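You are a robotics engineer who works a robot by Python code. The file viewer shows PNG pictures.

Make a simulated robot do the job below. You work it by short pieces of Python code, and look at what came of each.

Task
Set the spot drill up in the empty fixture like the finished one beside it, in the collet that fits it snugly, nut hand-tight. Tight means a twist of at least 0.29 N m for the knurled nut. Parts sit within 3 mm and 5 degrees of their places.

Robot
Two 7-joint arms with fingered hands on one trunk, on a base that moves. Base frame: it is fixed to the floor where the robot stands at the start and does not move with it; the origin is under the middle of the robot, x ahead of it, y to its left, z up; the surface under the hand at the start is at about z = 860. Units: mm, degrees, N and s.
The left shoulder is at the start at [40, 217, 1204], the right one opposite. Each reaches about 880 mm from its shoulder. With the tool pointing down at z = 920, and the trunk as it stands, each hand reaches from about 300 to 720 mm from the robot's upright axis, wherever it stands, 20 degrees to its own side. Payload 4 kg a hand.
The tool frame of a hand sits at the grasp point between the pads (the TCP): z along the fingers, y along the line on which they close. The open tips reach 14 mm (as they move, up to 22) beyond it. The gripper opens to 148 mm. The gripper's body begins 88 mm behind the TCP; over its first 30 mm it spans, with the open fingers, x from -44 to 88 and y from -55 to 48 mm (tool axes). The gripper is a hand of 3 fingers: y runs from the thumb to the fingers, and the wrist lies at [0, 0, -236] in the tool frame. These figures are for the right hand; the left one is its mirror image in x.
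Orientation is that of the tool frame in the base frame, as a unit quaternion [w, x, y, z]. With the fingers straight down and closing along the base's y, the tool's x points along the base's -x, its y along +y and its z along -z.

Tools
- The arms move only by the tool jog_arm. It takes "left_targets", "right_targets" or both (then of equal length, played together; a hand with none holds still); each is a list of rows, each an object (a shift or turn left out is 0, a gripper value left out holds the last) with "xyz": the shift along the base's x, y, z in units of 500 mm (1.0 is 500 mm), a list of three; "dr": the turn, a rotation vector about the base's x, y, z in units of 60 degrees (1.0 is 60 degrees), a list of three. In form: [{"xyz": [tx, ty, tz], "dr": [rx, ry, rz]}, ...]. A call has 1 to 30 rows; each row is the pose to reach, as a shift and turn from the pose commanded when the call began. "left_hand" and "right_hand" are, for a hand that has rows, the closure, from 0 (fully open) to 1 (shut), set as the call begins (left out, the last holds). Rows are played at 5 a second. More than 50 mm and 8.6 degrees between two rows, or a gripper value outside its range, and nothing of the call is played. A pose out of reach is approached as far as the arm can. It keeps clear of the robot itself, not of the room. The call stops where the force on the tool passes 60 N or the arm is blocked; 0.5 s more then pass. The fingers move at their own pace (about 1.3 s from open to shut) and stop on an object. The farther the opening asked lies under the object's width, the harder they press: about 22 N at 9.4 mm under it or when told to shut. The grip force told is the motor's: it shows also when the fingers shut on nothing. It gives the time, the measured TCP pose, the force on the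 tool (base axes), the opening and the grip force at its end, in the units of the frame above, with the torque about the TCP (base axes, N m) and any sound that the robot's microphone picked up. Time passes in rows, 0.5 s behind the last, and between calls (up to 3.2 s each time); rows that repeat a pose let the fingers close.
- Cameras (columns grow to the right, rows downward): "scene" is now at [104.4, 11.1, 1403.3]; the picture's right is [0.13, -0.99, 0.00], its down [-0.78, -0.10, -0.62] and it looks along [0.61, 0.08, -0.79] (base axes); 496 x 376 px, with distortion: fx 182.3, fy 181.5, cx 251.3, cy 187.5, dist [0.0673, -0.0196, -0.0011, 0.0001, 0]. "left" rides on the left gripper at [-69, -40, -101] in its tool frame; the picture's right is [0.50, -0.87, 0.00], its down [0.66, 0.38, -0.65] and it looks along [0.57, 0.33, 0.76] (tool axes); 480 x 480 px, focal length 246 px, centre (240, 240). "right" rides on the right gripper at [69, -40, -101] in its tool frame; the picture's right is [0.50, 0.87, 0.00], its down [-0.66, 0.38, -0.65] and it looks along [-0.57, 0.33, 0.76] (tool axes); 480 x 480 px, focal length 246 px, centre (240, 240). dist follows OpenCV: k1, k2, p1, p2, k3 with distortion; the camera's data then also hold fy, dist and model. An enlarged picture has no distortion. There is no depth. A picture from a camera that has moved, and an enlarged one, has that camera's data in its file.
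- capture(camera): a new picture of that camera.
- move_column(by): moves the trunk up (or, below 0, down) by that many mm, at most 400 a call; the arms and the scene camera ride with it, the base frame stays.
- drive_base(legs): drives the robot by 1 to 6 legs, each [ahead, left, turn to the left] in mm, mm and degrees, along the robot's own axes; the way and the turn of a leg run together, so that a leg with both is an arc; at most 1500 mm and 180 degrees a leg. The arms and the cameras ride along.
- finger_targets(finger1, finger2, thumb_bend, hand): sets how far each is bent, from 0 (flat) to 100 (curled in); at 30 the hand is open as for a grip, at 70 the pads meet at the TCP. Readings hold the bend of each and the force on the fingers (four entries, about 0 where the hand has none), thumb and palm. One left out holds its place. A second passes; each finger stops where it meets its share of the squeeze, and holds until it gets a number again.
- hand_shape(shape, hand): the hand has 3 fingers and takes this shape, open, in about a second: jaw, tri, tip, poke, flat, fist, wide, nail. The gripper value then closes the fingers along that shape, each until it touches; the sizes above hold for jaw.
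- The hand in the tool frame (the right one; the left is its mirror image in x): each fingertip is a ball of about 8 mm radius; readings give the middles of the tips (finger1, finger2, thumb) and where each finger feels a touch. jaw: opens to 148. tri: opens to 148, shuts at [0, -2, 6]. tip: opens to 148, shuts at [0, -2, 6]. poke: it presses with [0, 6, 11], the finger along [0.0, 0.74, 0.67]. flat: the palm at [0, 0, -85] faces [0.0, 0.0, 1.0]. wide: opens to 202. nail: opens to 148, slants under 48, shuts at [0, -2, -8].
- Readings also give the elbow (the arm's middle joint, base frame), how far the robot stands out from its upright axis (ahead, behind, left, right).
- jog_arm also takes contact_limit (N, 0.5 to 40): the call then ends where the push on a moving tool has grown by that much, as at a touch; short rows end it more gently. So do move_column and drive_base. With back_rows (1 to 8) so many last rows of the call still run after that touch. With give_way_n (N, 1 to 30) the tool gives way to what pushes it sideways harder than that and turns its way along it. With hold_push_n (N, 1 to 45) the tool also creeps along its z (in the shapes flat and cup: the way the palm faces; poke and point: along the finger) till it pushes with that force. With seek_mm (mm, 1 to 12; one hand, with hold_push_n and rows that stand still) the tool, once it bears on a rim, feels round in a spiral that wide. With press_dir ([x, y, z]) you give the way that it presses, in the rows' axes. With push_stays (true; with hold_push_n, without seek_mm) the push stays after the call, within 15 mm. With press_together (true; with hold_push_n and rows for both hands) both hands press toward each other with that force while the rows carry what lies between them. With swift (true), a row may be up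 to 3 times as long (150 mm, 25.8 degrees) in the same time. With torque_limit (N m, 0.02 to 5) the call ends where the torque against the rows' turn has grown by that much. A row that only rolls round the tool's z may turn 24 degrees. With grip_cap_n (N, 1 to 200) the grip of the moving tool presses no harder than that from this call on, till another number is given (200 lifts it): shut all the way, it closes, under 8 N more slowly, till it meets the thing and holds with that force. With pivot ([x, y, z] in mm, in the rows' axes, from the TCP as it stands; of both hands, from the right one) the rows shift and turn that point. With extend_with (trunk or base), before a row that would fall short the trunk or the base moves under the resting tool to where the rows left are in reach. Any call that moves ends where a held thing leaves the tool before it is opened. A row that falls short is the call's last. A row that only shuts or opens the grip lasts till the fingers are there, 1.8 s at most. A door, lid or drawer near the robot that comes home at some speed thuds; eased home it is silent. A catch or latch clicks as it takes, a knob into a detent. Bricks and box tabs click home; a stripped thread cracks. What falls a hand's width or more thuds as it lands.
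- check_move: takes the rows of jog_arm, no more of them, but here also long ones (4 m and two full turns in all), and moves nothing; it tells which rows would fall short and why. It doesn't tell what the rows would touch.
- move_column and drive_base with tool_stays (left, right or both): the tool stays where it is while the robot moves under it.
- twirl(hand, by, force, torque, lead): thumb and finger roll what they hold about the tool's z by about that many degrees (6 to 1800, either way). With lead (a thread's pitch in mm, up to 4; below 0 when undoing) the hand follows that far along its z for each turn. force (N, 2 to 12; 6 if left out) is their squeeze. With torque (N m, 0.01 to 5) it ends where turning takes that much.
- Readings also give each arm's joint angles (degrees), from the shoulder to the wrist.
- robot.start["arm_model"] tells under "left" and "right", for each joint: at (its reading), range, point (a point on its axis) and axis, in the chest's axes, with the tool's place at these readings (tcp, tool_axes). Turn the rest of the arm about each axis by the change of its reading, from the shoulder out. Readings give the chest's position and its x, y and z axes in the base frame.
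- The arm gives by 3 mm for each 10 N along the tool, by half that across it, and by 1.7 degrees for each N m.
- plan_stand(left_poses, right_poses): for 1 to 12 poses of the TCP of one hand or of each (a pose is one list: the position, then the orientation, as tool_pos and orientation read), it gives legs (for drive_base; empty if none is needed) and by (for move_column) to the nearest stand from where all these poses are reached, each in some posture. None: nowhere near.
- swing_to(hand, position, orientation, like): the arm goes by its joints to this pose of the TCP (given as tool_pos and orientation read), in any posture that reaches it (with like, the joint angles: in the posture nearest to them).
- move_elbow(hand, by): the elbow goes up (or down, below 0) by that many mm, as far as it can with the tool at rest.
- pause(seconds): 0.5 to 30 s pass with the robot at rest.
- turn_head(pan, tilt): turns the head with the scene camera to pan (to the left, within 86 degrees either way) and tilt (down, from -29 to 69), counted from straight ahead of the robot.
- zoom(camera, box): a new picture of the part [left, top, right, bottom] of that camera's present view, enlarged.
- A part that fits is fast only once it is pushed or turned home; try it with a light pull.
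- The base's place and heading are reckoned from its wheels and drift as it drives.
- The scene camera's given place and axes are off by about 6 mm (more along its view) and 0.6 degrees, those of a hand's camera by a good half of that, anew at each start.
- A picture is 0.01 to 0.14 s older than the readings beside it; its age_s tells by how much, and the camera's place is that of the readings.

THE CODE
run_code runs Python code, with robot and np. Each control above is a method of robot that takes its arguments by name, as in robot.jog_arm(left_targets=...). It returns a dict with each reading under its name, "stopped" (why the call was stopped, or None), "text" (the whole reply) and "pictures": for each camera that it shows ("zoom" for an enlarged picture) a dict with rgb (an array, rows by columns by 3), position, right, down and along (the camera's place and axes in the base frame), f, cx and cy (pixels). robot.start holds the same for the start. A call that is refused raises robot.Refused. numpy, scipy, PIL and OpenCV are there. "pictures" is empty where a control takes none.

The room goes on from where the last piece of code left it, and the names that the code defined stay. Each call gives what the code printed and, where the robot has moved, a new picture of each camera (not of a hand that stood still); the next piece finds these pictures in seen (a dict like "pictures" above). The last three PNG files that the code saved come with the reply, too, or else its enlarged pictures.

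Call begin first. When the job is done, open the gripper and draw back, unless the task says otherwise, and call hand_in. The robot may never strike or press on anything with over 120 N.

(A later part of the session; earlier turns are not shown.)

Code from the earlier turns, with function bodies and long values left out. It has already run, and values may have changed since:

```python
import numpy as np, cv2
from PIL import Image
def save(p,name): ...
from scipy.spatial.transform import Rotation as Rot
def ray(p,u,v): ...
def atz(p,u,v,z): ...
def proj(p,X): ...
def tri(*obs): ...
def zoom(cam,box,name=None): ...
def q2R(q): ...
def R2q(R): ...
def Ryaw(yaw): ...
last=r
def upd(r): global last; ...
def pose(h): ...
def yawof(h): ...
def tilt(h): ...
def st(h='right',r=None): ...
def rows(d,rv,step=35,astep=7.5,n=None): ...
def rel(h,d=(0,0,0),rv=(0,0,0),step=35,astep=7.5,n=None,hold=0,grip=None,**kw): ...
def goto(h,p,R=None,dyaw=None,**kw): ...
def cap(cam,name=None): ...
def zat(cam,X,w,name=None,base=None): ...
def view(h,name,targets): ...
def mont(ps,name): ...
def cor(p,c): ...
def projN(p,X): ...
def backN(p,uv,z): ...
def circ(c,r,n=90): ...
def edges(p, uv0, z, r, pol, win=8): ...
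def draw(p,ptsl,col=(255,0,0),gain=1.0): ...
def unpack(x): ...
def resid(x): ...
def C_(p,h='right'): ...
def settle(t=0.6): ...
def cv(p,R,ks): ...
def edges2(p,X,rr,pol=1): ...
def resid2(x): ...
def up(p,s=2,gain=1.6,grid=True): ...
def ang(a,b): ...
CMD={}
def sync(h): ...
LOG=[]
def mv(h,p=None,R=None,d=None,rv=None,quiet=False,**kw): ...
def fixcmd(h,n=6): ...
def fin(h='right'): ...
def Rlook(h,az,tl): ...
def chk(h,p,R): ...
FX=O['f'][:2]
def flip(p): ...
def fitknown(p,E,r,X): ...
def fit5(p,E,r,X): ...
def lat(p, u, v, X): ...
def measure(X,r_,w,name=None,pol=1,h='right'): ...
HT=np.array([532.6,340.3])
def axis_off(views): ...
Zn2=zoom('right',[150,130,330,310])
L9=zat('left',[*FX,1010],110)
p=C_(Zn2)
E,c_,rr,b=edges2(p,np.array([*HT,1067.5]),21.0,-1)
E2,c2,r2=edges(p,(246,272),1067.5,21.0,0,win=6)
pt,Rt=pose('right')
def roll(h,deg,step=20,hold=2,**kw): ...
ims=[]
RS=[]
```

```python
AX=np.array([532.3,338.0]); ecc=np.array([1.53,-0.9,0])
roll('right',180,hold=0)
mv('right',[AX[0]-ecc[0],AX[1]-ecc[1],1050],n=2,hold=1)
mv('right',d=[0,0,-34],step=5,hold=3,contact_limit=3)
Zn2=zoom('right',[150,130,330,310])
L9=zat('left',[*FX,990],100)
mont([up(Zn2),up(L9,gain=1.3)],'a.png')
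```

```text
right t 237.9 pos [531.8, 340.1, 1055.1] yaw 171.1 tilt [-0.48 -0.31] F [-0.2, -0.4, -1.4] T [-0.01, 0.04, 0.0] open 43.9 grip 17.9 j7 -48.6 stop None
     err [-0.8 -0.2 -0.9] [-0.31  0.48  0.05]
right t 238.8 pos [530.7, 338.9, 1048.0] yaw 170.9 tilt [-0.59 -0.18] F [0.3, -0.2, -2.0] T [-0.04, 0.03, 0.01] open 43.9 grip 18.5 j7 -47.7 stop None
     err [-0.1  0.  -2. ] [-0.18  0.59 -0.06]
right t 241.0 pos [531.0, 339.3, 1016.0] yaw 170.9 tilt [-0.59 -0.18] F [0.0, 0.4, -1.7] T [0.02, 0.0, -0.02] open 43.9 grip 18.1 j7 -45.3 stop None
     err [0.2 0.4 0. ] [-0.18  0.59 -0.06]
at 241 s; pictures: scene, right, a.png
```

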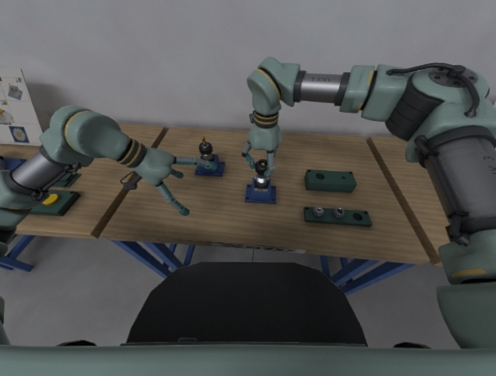

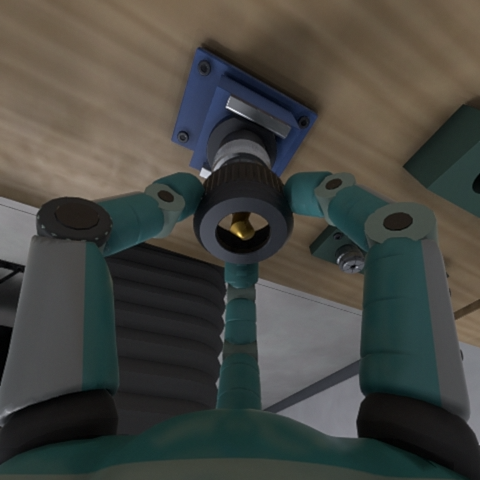

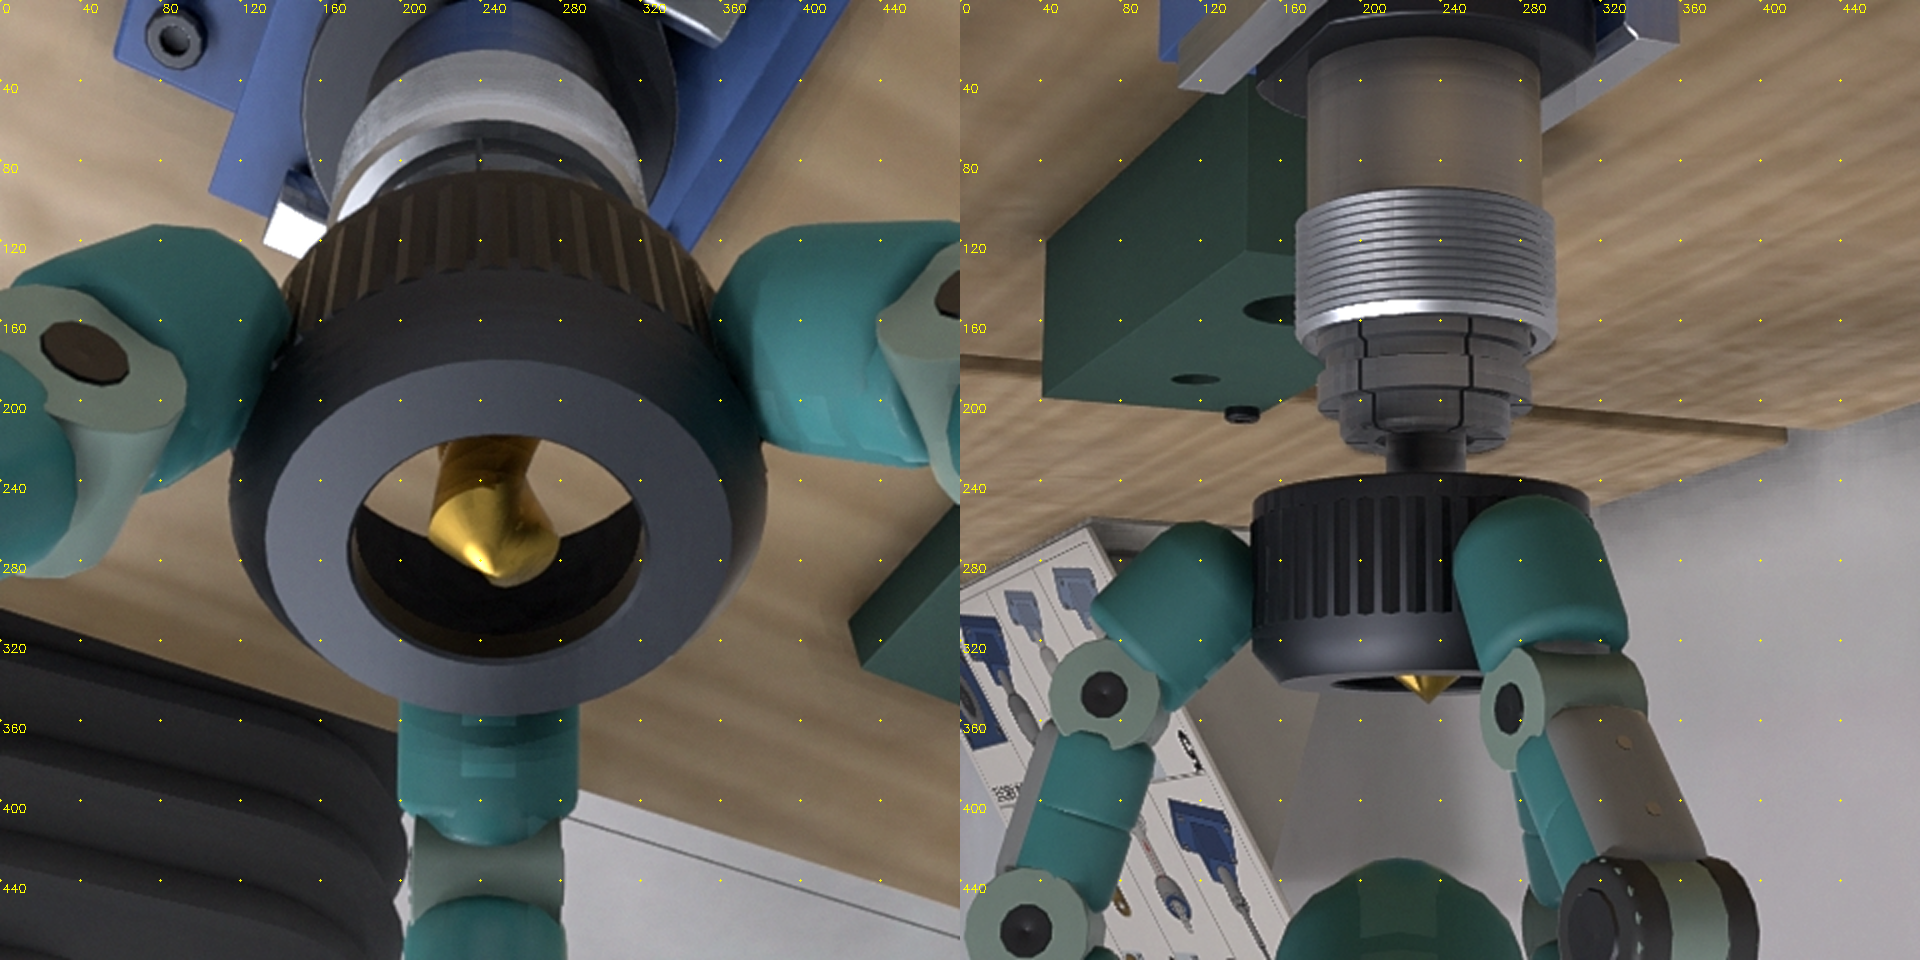

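```python
axis_off([(L9,(233.3,165),975,(230.5,250),998),(C_(Zn2),(245,115),975,(249.5,272),1027)])
mv('right',d=[0.4,0.8,-12],rv=[0.1,-0.4,0],step=4,hold=1,contact_limit=3)
mv('right',d=[0,0,-24],step=0.9,hold=1,contact_limit=3); print(last['text'][:200]); fin()
Zn2=zoom('right',[150,130,330,310])
L9=zat('left',[*FX,990],100)
mont([up(Zn2),up(L9,gain=1.3)],'a.png')
```

```text
n [0.93 0.36] ref -1.80 off -0.84
   n [ 0.35 -0.94] ref 0.92 off 0.85
  xy [-0.48 -1.09]
right t 242.2 pos [530.5, 339.7, 1002.2] yaw 170.9 tilt [-0.13 -0.22] F [-0.2, 0.2, -1.6] T [0.04, 0.0, -0.03] open 43.9 grip 18.3 j7 -44.1 stop None
     err [-0.7  0.  -1.8] [-0.32  0.53 -0.06]
right t 247.8 pos [531.7, 337.7, 982.5] yaw 170.9 tilt [-0.25 -0.21] F [-1.4, -0.7, -1.2] T [-0.03, 0.02, 0.0] open 43.9 grip 18.1 j7 -43.2 stop stopped in row 25 (right hand): the force on the tool changed by as much as was asked; the commanded pose now lies on the row's line, as far along as the tool got
     err [ 0.5 -2.   2.5] [-0.31  0.65 -0.06]
time: 247.8
left_tool_pos: [452.3, 546.8, 1017.2]
left_orientation: [0.229, 0.897, -0.327, 0.192]
left_force: [0.0, -0.1, -0.1]
left_ft_torque: [-0.01, 0.04, 0.01]
left_opening: 148.0
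left_grasp_force
   tips [[26.2, 16.8, 6.0], [-23.9, 16.2, 6.1], [0.0, -29.2, 4.7]] ff [17.3, 17.7, 0.0, 0.0, 15.9, 0.0]
at 248 s; pictures: scene, right, a.png
```

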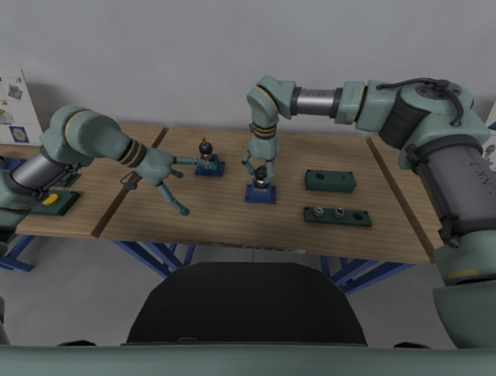

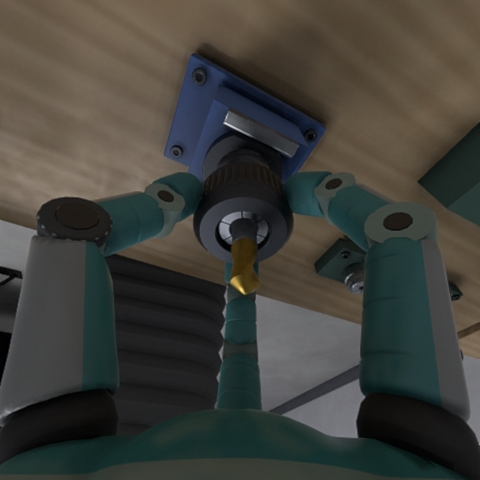

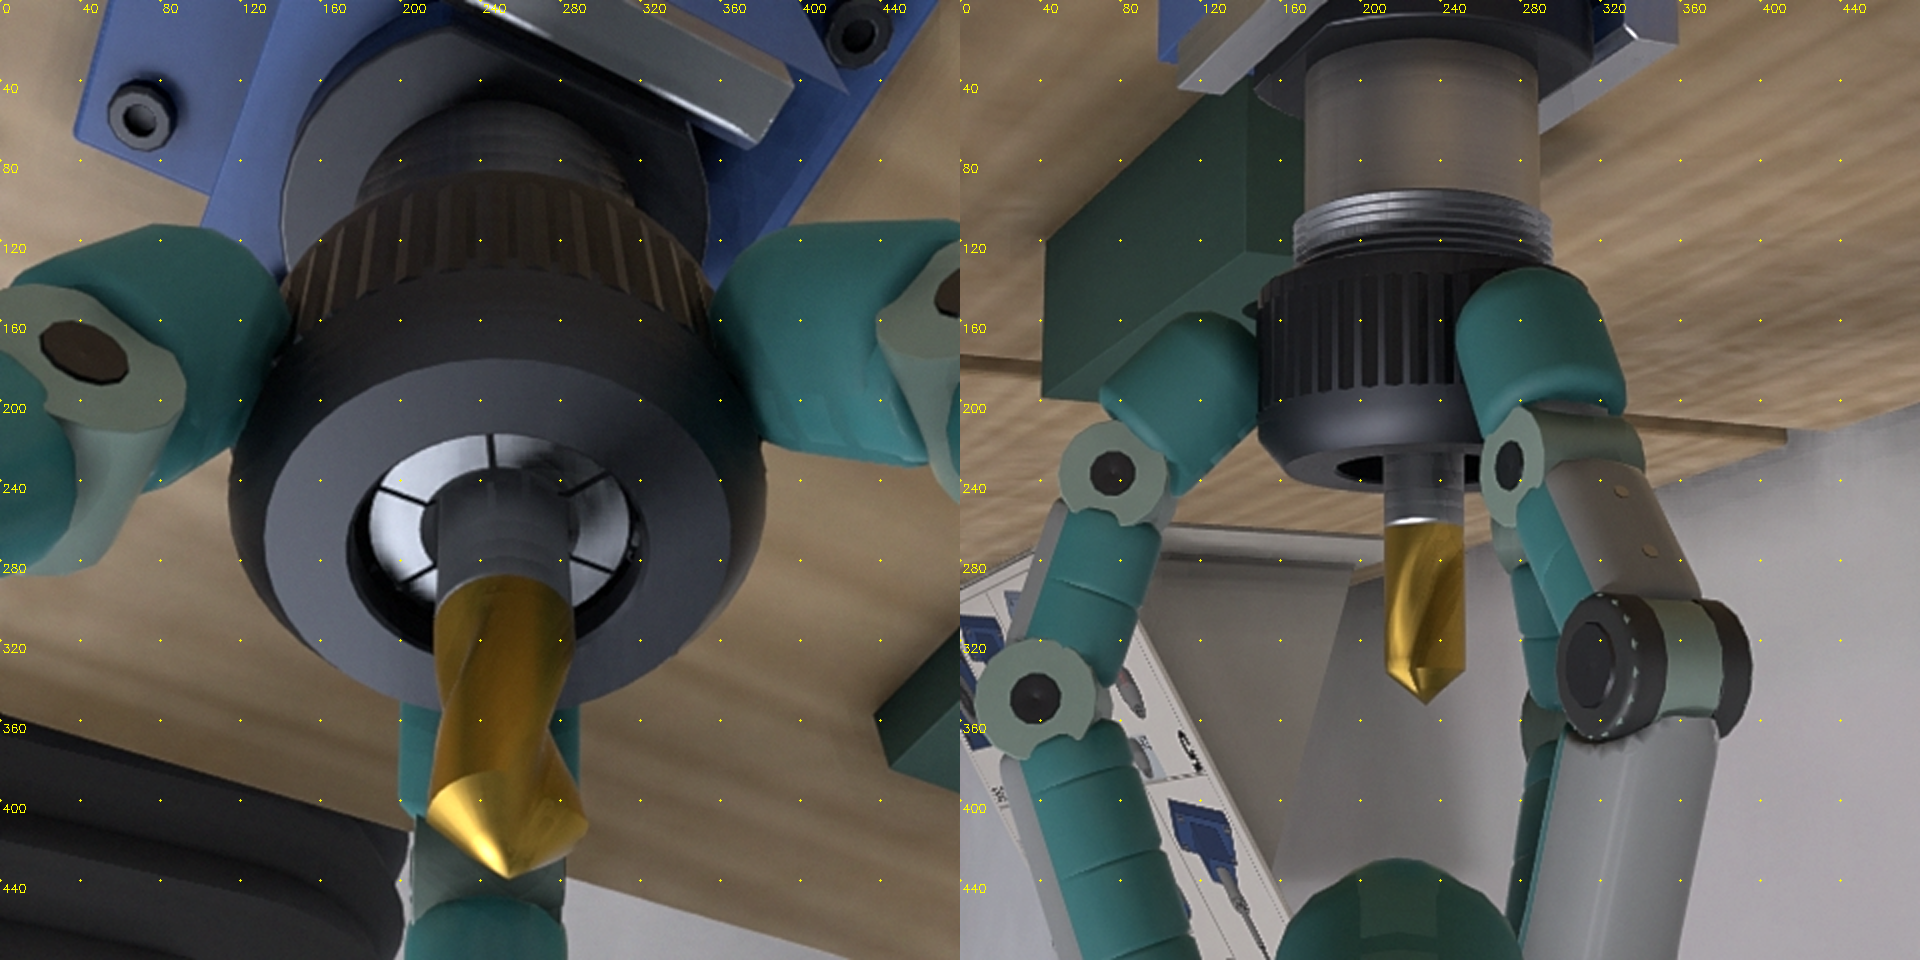

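```python
CMD['right'][0][2]=982.5
def eccnow():
    return Rot.from_euler('z',yawof('right')-171,degrees=True).apply(ecc)
def screw(deg,step=8,hold=0,piv=True,**kw):
    y0=yawof('right'); e=eccnow()
    if piv: kw['pivot']=[float(x) for x in e]
    r=rel('right',rv=[0,0,deg],astep=step,hold=hold,**kw); st(); fin()
    extra=[l for l in r['text'].split('\n') if ':' not in l or 'sound' in l or 'heard' in l or 'stop' in l or 'push' in l]
    print('   ',extra)
    return r
screw(80,hold_push_n=3,torque_limit=0.25)
screw(-150,hold_push_n=4,torque_limit=0.2)
print(last['text'])
L9=zat('left',[*FX,990],100); Zn2=zoom('right',[150,130,330,310])
mont([up(Zn2),up(L9,gain=1.3)],'a.png')
```

```text
right t 248.9 pos [531.5, 337.6, 982.4] yaw -178.6 tilt [-0.23  0.11] F [-3.3, 0.6, -1.4] T [-0.03, -0.02, -0.15] open 44.9 grip 18.0 j7 -53.5 stop stopped in row 3 (right hand): the torque grew by the amount asked; the commanded pose is now the measured one
   tips [[25.3, 20.2, 5.5], [-24.9, 13.6, 5.7], [0.0, -29.2, 4.7]] ff [19.2, 16.8, 0.1, 0.1, 16.4, 0.1]
    ['stopped in row 3 (right hand): the torque grew by the amount asked; the commanded pose is now the measured one']
right t 253.2 pos [536.6, 337.6, 982.6] yaw 31.6 tilt [-0.27 -0.31] F [2.3, 0.2, 2.6] T [-0.02, 0.02, 0.05] open 45.2 grip 17.5 j7 87.9 stop None
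   tips [[27.9, 16.9, 6.7], [-21.7, 14.8, 5.2], [0.0, -29.2, 4.7]] ff [19.1, 15.3, 0.0, 0.1, 17.2, 0.0]
    []
time: 253.2
left_tool_pos: [451.2, 545.6, 1017.0]
left_orientation: [0.229, 0.897, -0.326, 0.191]
left_force: [0.5, 0.9, 0.3]
left_ft_torque: [-0.03, 0.01, -0.01]
left_opening: 148.0
left_grasp_force: 0.1
left_shape: jaw
left_bend: [30.0, 30.0, 30.0]
left_finger forces: [0.0, 0.0, 0.1, 0.0, 0.1, 0.0]
left_fingertips: [[-70.8, 40.4, 6.0], [71.6, 39.9, 5.4], [0.8, -82.4, 6.1]]
left_joint angles: [55.0, 52.9, -42.9, 122.9, -122.2, 97.5, 80.7]
left_elbow: [246.9, 873.7, 1098.1]
right_tool_pos: [536.6, 337.6, 982.6]
right_orientation: [-0.003, -0.272, 0.962, -0.002]
right_force: [2.3, 0.2, 2.6]
right_ft_torque: [-0.02, 0.02, 0.05]
right_opening: 45.2
right_grasp_force: 17.5
right_shape: jaw
right_bend: [57.0, 60.0, 58.0]
right_finger forces: [19.1, 15.3, 0.0, 0.1, 17.2, 0.0]
right_fingertips: [[27.9, 16.9, 6.7], [-21.7, 14.8, 5.2], [0.0, -29.2, 4.7]]
right_touch: [[23.6, 14.7, 6.3], [-18.7, 12.6, 5.0], [0.4, -24.3, 4.7]]
right_joint angles: [87.5, 15.5, -84.9, 83.9, -131.6, 115.8, 87.9]
right_elbow: [400.4, 92.4, 1203.0]
right joints allow a turn about the tool's z of: [100.0, -270.0]
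trunk travel left (down, up): [-386.0, 119.0]
robot x, y, heading: [2.3, 378.0, 0.0]
stands out: [594.0, 276.0, 576.0, 350.0]
chest position: [7.1, 380.4, 1215.4]
chest axes: [[1.0, -0.0002, -0.0048], [0.0002, 1.0, -0.0015], [0.0048, 0.0015, 1.0]]
head pan, tilt: [0.1, 50.0]
at 253 s; pictures: scene, right, a.png
```

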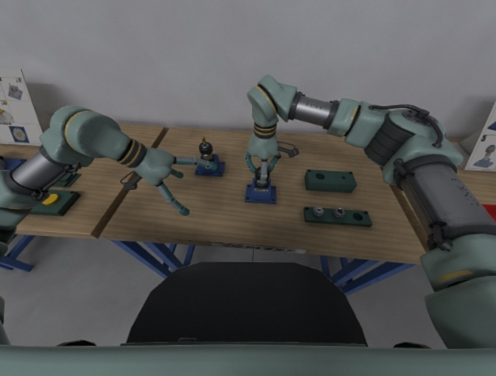

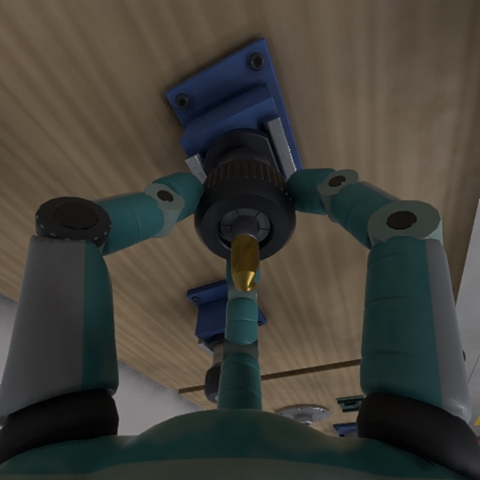

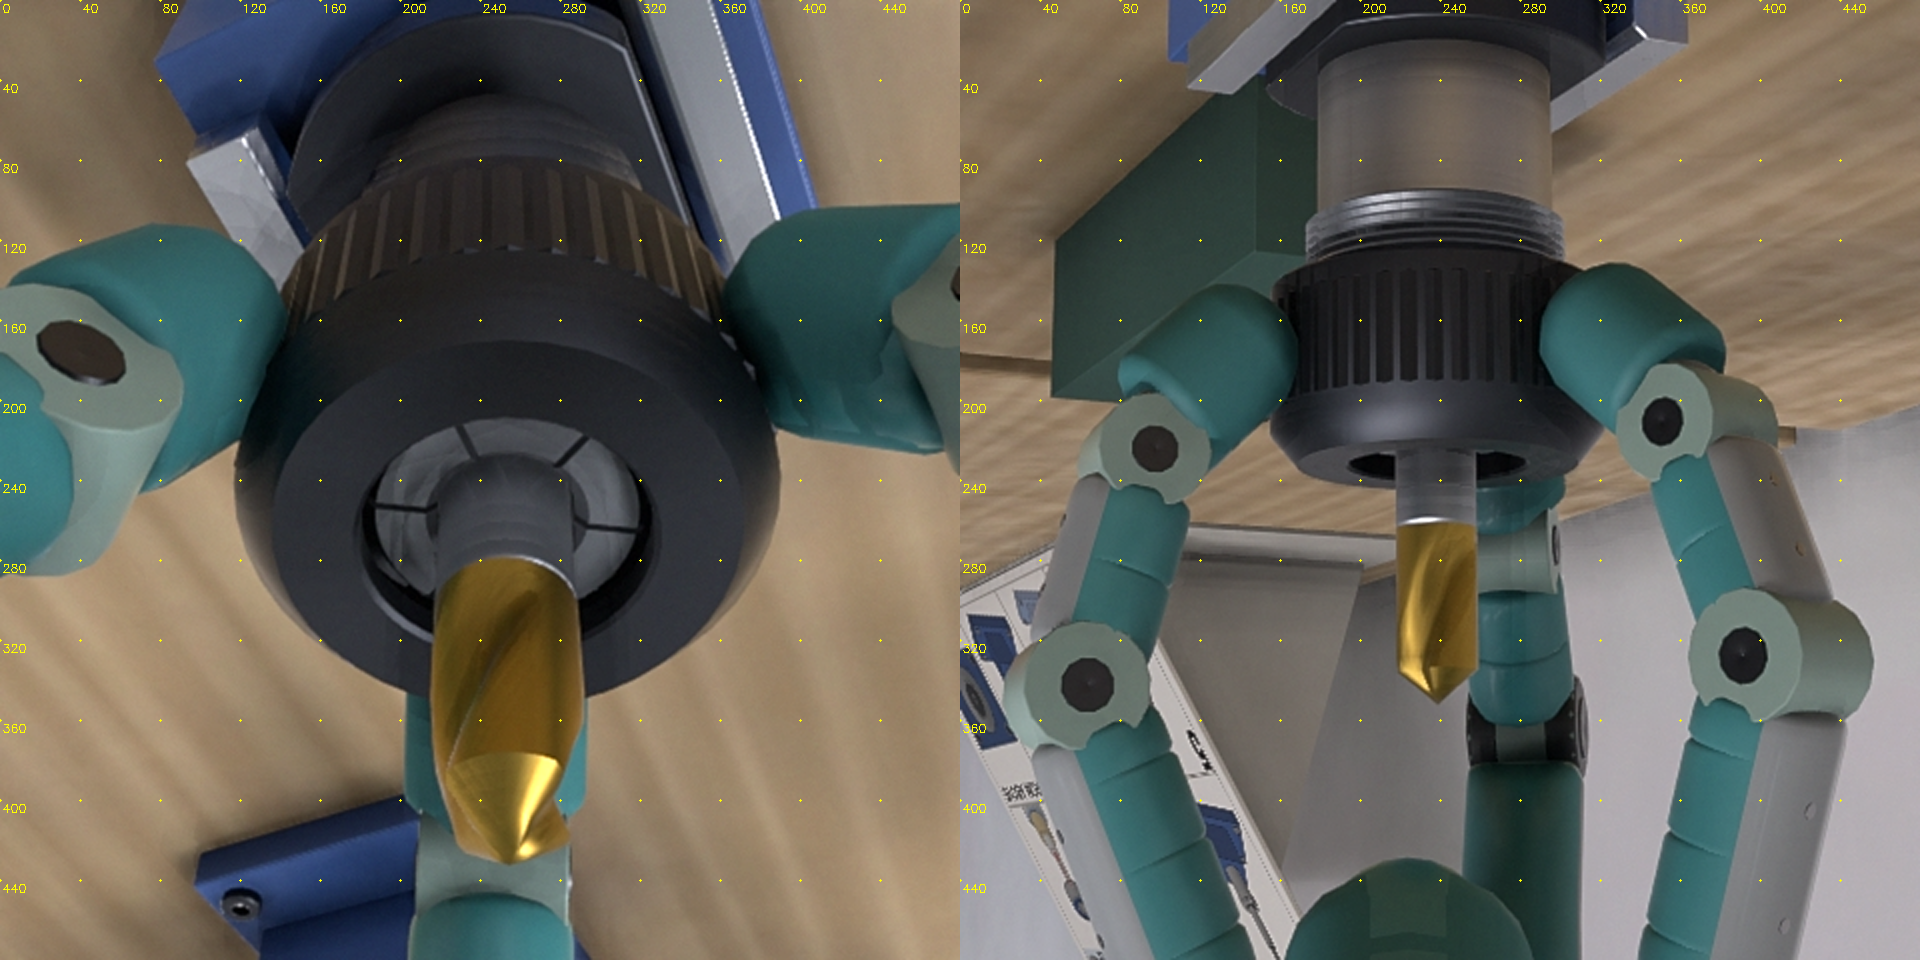

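```python
sync('right')
def regrip(z,yaw_to=262,cap_=18):
    mv('right',d=[0,0,0],grip=0.45,hold=3,quiet=True)
    y=yawof('right'); 
    if y<-60: y+=360
    mv('right',[532.8,339.2,z],Ryaw(y),n=2,quiet=True)
    roll('right',yaw_to-y,step=22,hold=2)
    mv('right',d=[0,0,0],grip=1.0,hold=7,grip_cap_n=cap_); fin(); print('   ',last.get('right_touch'),last.get('right_mean force'))
regrip(981.5)
screw(-290,step=12,piv=False,hold_push_n=3,torque_limit=0.2)
L9=zoom('left',[190,186,290,286]); Zn2=zoom('right',[150,130,330,310])
mont([up(Zn2),up(L9,gain=1.3)],'a.png')
```

```text
right t 259.0 pos [532.4, 340.0, 980.9] yaw -97.9 tilt [-0.21 -0.64] F [0.3, 0.3, -0.1] T [-0.02, -0.01, 0.03] open 81.0 grip 0.1 j7 -131.7 stop None
     err [-0.4  0.8 -0.6] [-0.64  0.21  0.13]
right t 262.0 pos [532.4, 341.0, 979.7] yaw -98.1 tilt [-0.21 -0.64] F [-0.5, -0.7, 0.0] T [-0.03, -0.01, -0.06] open 44.0 grip 18.0 j7 -131.3 stop None
     err [-0.4  1.8 -1.8] [-0.64  0.21 -0.11]
   tips [[23.8, 14.6, 5.0], [-28.8, 16.4, 6.4], [-0.5, -28.0, 5.6]] ff [15.1, 16.4, 0.0, 0.1, 16.6, 0.1]
    [[20.2, 11.9, 5.0], [-24.4, 13.9, 6.4], [-0.9, -23.1, 5.7]] [-0.41, -0.12, 0.15]
right t 267.5 pos [530.4, 339.5, 977.2] yaw -28.4 tilt [ 0.11 -0.5 ] F [-5.0, -4.3, 2.7] T [-0.04, 0.07, 0.03] open 45.0 grip 17.7 j7 147.6 stop None
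   tips [[23.8, 14.6, 5.0], [-29.4, 14.6, 5.9], [0.4, -28.0, 5.8]] ff [16.7, 17.7, 0.0, 0.0, 20.1, 0.0]
    []
at 268 s; pictures: scene, right, a.png
```

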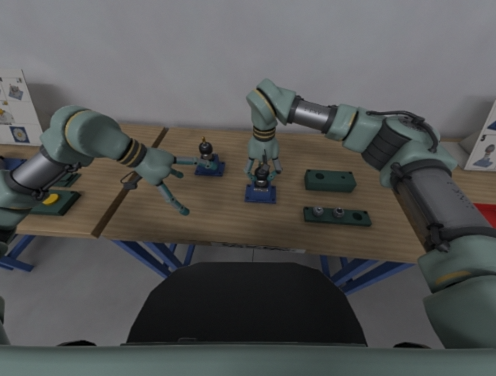

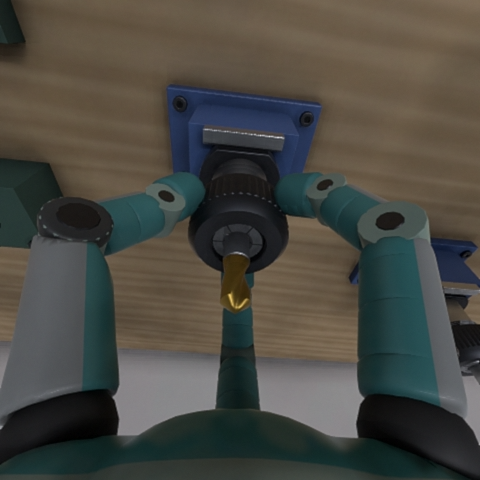

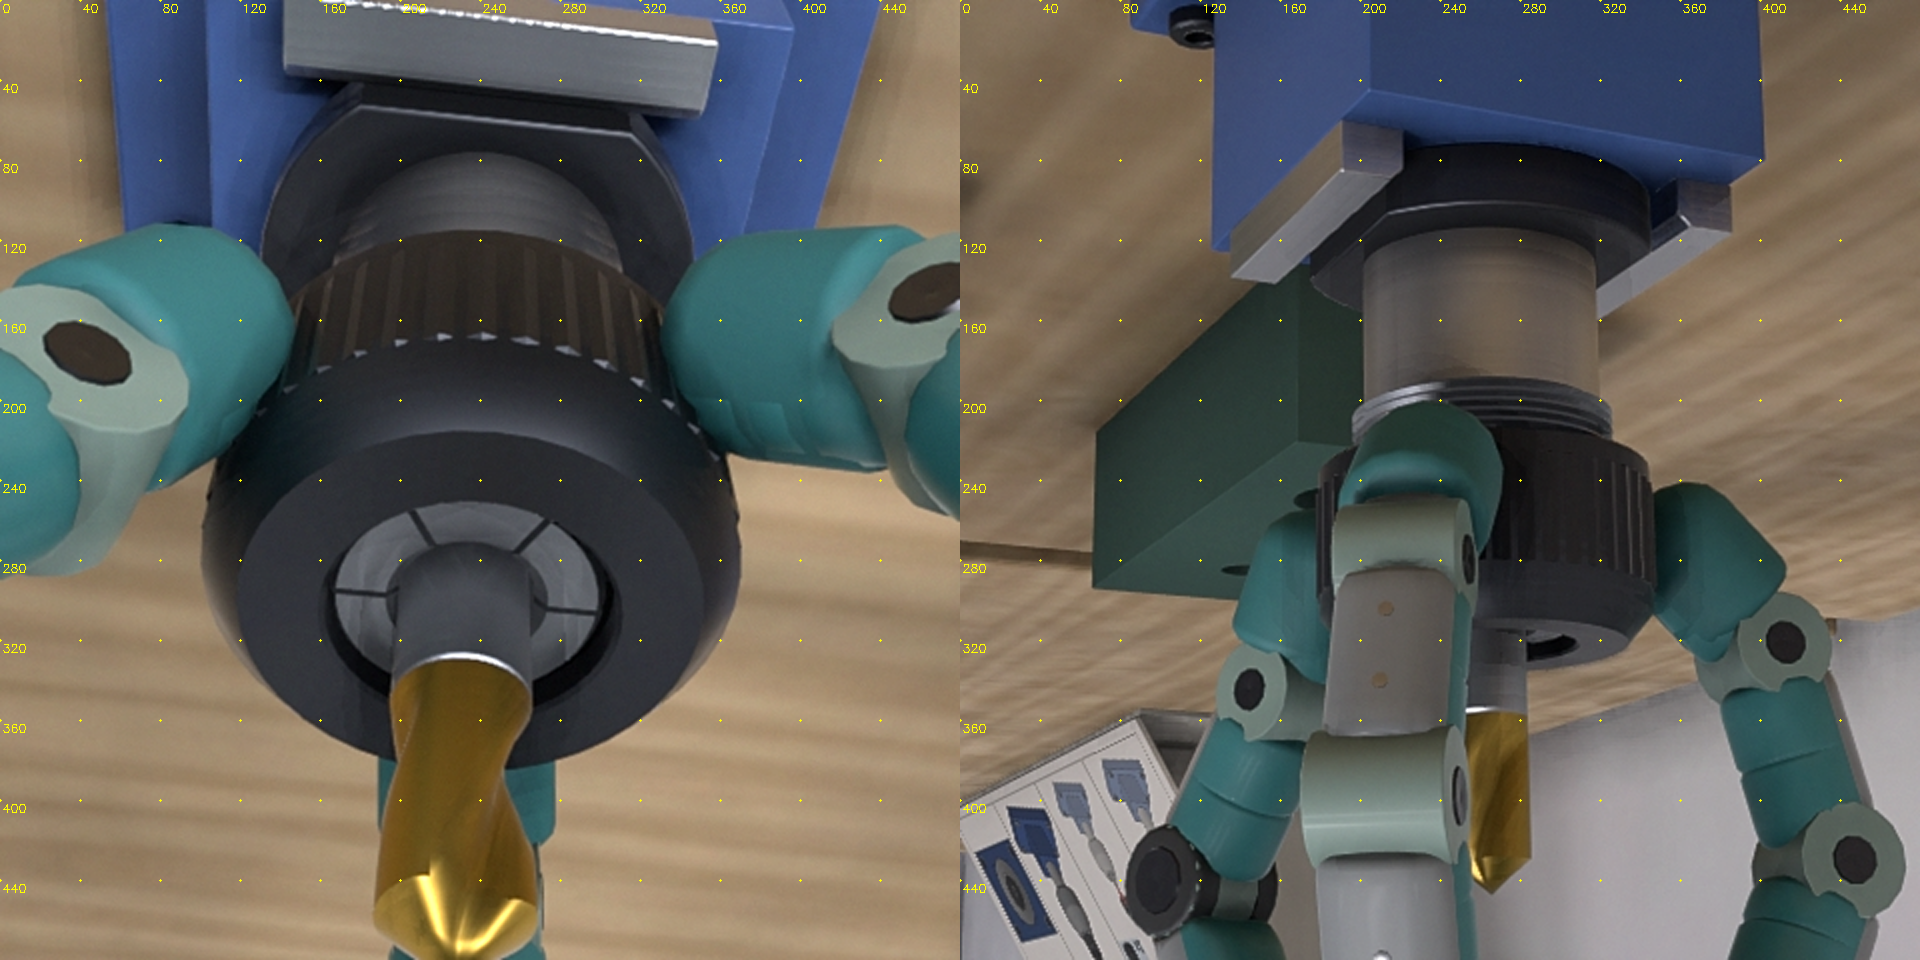

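```python
def regrip(z,yaw_to=262,cap_=18,xy=(533.3,338.0)):
    mv('right',d=[0,0,0],grip=0.45,hold=3,quiet=True); sync('right')
    y=yawof('right'); 
    if y<-60: y+=360
    mv('right',[*xy,z],Ryaw(y),n=2,hold=1,quiet=True)
    LOG.clear()
    for i in range(3): roll('right',(yaw_to-y)/3,step=22,hold=1,quiet=True)
    fixcmd('right',3)
    mv('right',[*xy,z],Ryaw(yaw_to),n=1,hold=2)
    mv('right',d=[0,0,0],grip=1.0,hold=7,grip_cap_n=cap_); fin(); print('   ',last.get('right_touch'),last.get('right_mean force'))
regrip(981.0)
screw(-290,step=10,piv=False,hold_push_n=2,torque_limit=0.2)
L9=zoom('left',[190,186,290,286]); Zn2=zoom('right',[150,130,330,310])
mont([up(Zn2),up(L9,gain=1.3)],'a.png')
```

```text
fix [ 2.47  2.63 -0.37] [-0.26  0.13  1.06]
right t 277.1 pos [535.0, 337.5, 981.5] yaw -98.0 tilt [0.92 0.34] F [-0.1, 0.4, -0.3] T [0.0, -0.01, -0.03] open 81.1 grip 0.0 j7 -129.6 stop None
     err [ 1.7 -0.5  0.5] [ 0.34 -0.92 -0.03]
right t 280.5 pos [532.6, 338.7, 980.1] yaw -97.9 tilt [0.76 0.35] F [-1.6, -0.5, -0.4] T [-0.05, 0.01, 0.07] open 46.4 grip 18.1 j7 -129.7 stop None
     err [-0.7  0.7 -0.9] [ 0.35 -0.76  0.05]
   tips [[26.5, 14.5, 4.8], [-25.3, 15.6, 5.4], [-0.3, -30.8, 4.7]] ff [15.2, 15.3, 0.0, 0.0, 16.0, 0.0]
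    [[21.1, 12.5, 4.0], [-20.5, 12.3, 4.9], [0.1, -24.7, 4.3]] [-0.77, -0.06, -0.05]
right t 286.9 pos [532.9, 338.4, 979.3] yaw -28.4 tilt [-0.14  0.86] F [-2.0, 0.4, 2.4] T [-0.01, -0.02, 0.03] open 45.4 grip 17.6 j7 149.6 stop None
   tips [[24.7, 15.5, 5.0], [-25.5, 16.3, 5.1], [0.7, -29.2, 4.3]] ff [17.7, 17.3, 0.0, 0.1, 16.5, 0.2]
    []
at 287 s; pictures: scene, a.png
```

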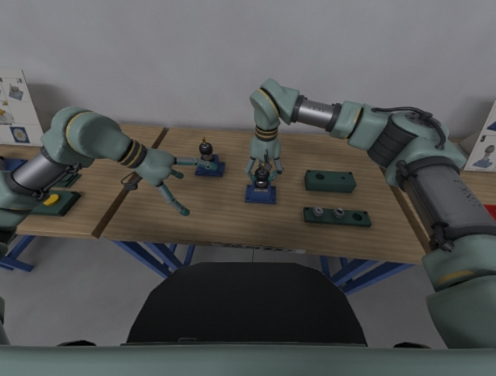

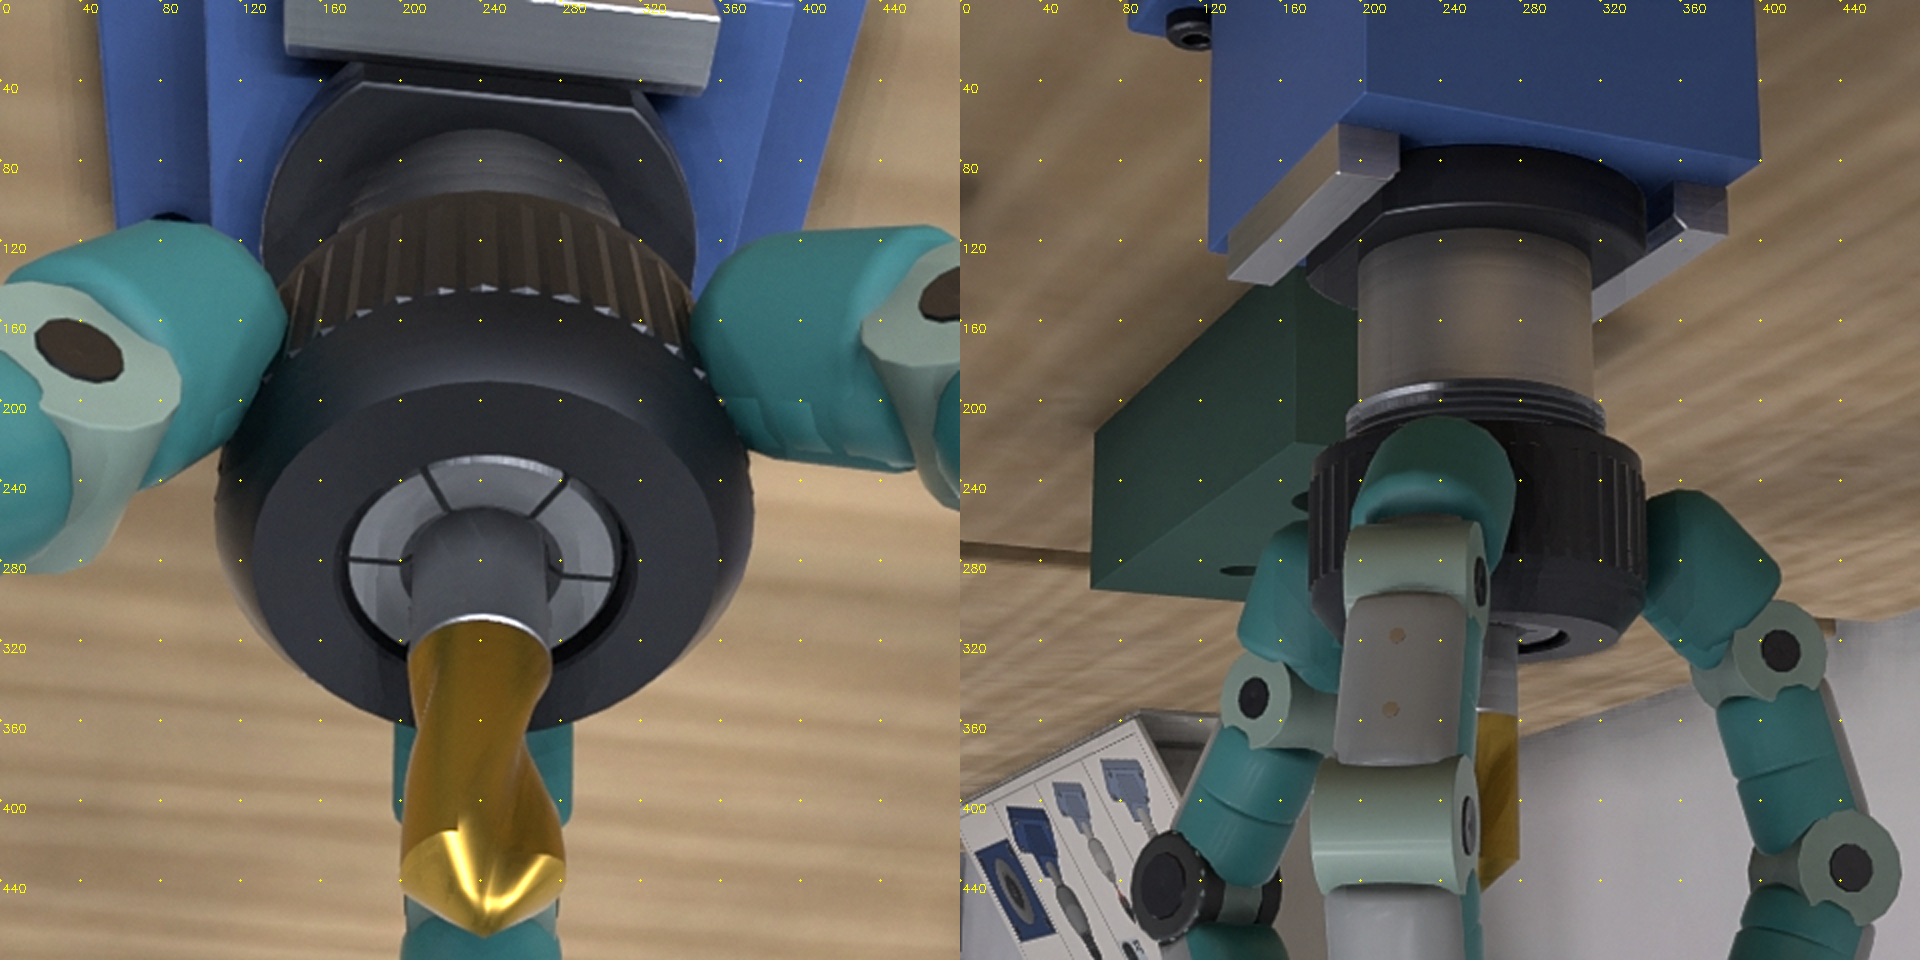

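```python
def regrip(z,yaw_to=262,cap_=18,xy=(533.3,338.2)):
    mv('right',d=[0,0,0],grip=0.45,hold=6,quiet=True); settle(0.6); sync('right')
    y=yawof('right'); 
    if y<-60: y+=360
    mv('right',[*xy,z],Ryaw(y),n=2,hold=1,quiet=True)
    LOG.clear()
    for i in range(3): roll('right',(yaw_to-y)/3,step=22,hold=3,quiet=True)
    fixcmd('right',3)
    mv('right',[*xy,z],Ryaw(yaw_to),n=1,hold=3)
    mv('right',d=[0,0,0],grip=1.0,hold=7,grip_cap_n=cap_); fin(); print('   ',last.get('right_touch'),last.get('right_mean force'))
regrip(980.0,cap_=200)
for i in range(2):
    screw(-145,step=5,piv=False,hold_push_n=2,torque_limit=0.2)
    if last['stopped']: break
L9=zoom('left',[190,186,290,286]); Zn2=zoom('right',[150,130,330,310])
mont([up(Zn2),up(L9,gain=1.3)],'a.png')
```

```text
fix [ 0.9  -0.17  0.27] [-0.    0.2   0.17]
right t 296.8 pos [532.1, 339.4, 979.6] yaw -98.0 tilt [ 0.14 -0.33] F [0.2, 0.8, -0.2] T [-0.02, 0.04, -0.02] open 80.5 grip 0.2 j7 -130.7 stop None
     err [-1.2  1.2 -0.4] [-0.33 -0.14 -0.03]
right t 299.8 pos [532.7, 337.5, 978.3] yaw -98.2 tilt [-0.02 -0.32] F [-1.5, -0.6, -0.9] T [0.04, 0.04, -0.03] open 46.2 grip 21.9 j7 -130.5 stop None
     err [-0.6 -0.7 -1.7] [-0.32  0.02 -0.19]
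   tips [[26.5, 15.0, 5.4], [-26.0, 15.2, 4.3], [0.7, -28.5, 4.6]] ff [18.1, 19.2, 0.0, 0.0, 19.4, 0.0]
    [[21.7, 11.3, 4.7], [-23.0, 12.8, 5.3], [0.0, -23.8, 5.3]] [-0.22, 0.0, 0.09]
right t 306.1 pos [533.4, 337.9, 977.8] yaw 116.8 tilt [-0.57 -0.05] F [2.3, -0.8, 3.5] T [0.02, -0.04, 0.11] open 46.4 grip 21.9 j7 11.9 stop None
   tips [[26.5, 15.0, 5.4], [-26.0, 15.2, 4.3], [0.7, -28.5, 4.6]] ff [20.6, 20.6, 0.0, 0.1, 20.6, 0.0]
    []
right t 312.4 pos [531.9, 338.1, 978.3] yaw -28.1 tilt [ 0.19 -0.17] F [-0.7, -2.7, 1.0] T [0.0, 0.02, 0.07] open 46.4 grip 22.0 j7 151.8 stop None
   tips [[26.5, 15.0, 5.4], [-26.0, 15.2, 4.3], [0.7, -28.5, 4.6]] ff [19.7, 21.4, 0.0, 0.0, 20.2, 0.0]
    []
at 312 s; pictures: scene, a.png
```

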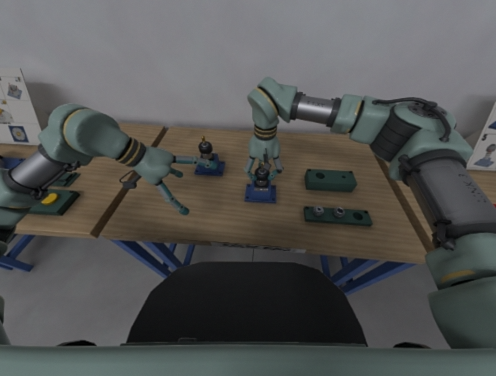

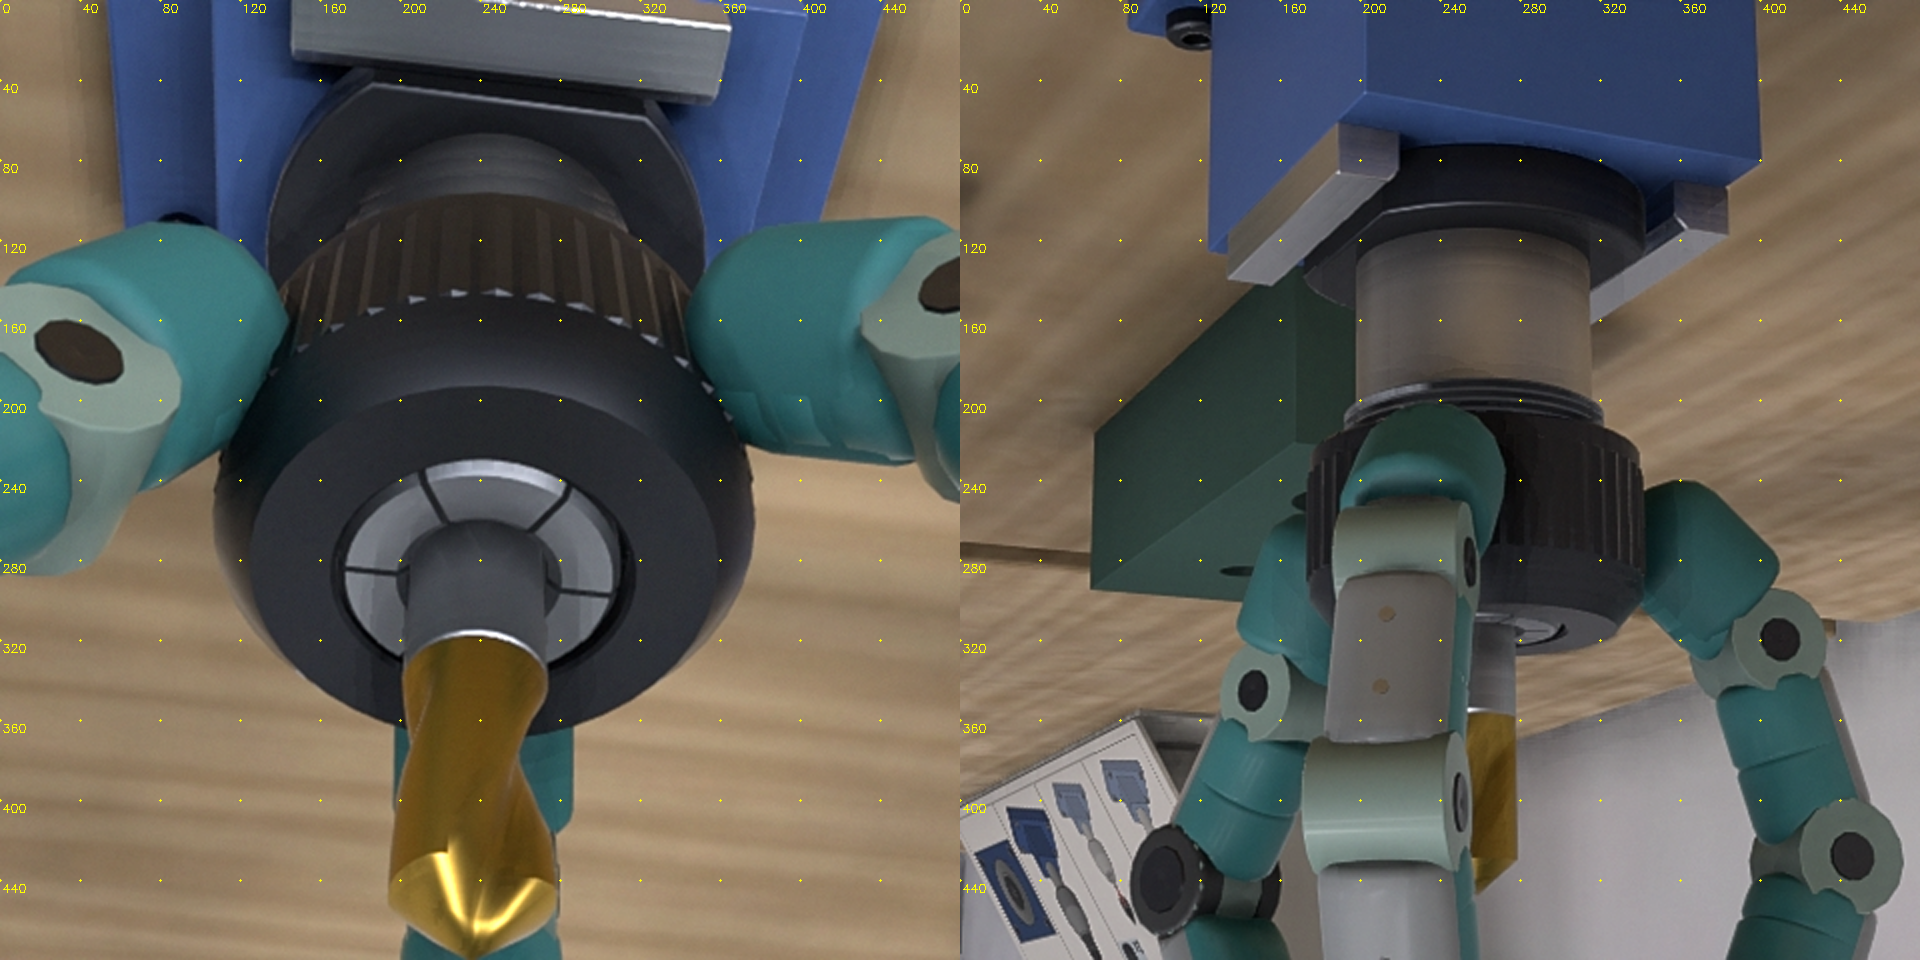

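```python
regrip(979.5,cap_=200)
for i in range(4):
    screw(-70,step=3,piv=False,hold_push_n=2,torque_limit=0.2)
    if last['stopped'] or abs(last['right_ft_torque'][2])>0.2: break
L9=zoom('left',[190,186,290,286]); Zn2=zoom('right',[150,130,330,310])
mont([up(Zn2),up(L9,gain=1.3)],'a.png')
```

```text
fix [0.83 0.   0.47] [-0.29  0.15  0.06]
right t 322.4 pos [532.9, 338.9, 979.1] yaw -98.0 tilt [0.51 0.29] F [0.3, -0.5, -0.1] T [0.02, -0.01, 0.01] open 80.6 grip 0.1 j7 -129.7 stop None
     err [-0.4  0.7 -0.4] [ 0.29 -0.51 -0.03]
right t 325.6 pos [532.9, 339.4, 979.0] yaw -98.0 tilt [0.58 0.2 ] F [-1.0, 0.7, 0.0] T [-0.01, 0.0, 0.01] open 44.3 grip 22.3 j7 -129.7 stop None
     err [-0.4  1.2 -0.5] [ 0.2  -0.58  0.05]
   tips [[25.5, 15.6, 6.2], [-26.6, 15.7, 6.6], [0.4, -28.3, 4.8]] ff [18.6, 20.6, 0.1, 0.0, 21.3, 0.0]
    [[20.6, 12.4, 6.0], [-23.1, 12.4, 5.5], [-0.6, -24.7, 5.3]] [-0.23, 0.4, 0.07]
right t 331.0 pos [534.9, 339.3, 977.6] yaw -168.2 tilt [ 0.5  -0.41] F [1.8, 0.6, 1.3] T [0.06, 0.06, 0.05] open 44.4 grip 22.3 j7 -60.5 stop None
   tips [[25.6, 14.4, 5.5], [-27.2, 15.0, 6.3], [0.4, -28.3, 4.8]] ff [20.3, 22.1, 0.1, 0.1, 21.6, 0.0]
    []
right t 336.9 pos [533.5, 338.0, 977.5] yaw 144.5 tilt [ 0.04 -0.62] F [0.9, -0.5, 0.6] T [0.02, -0.04, 0.17] open 44.5 grip 21.7 j7 -14.1 stop stopped in row 17 (right hand): the torque grew by the amount asked; the commanded pose is now the measured one
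   tips [[25.8, 15.0, 5.7], [-25.7, 15.7, 4.9], [0.4, -28.3, 4.8]] ff [20.0, 22.1, 0.0, 0.0, 22.0, 0.0]
    ['stopped in row 17 (right hand): the torque grew by the amount asked; the commanded pose is now the measured one']
at 337 s; pictures: scene, right, a.png
```

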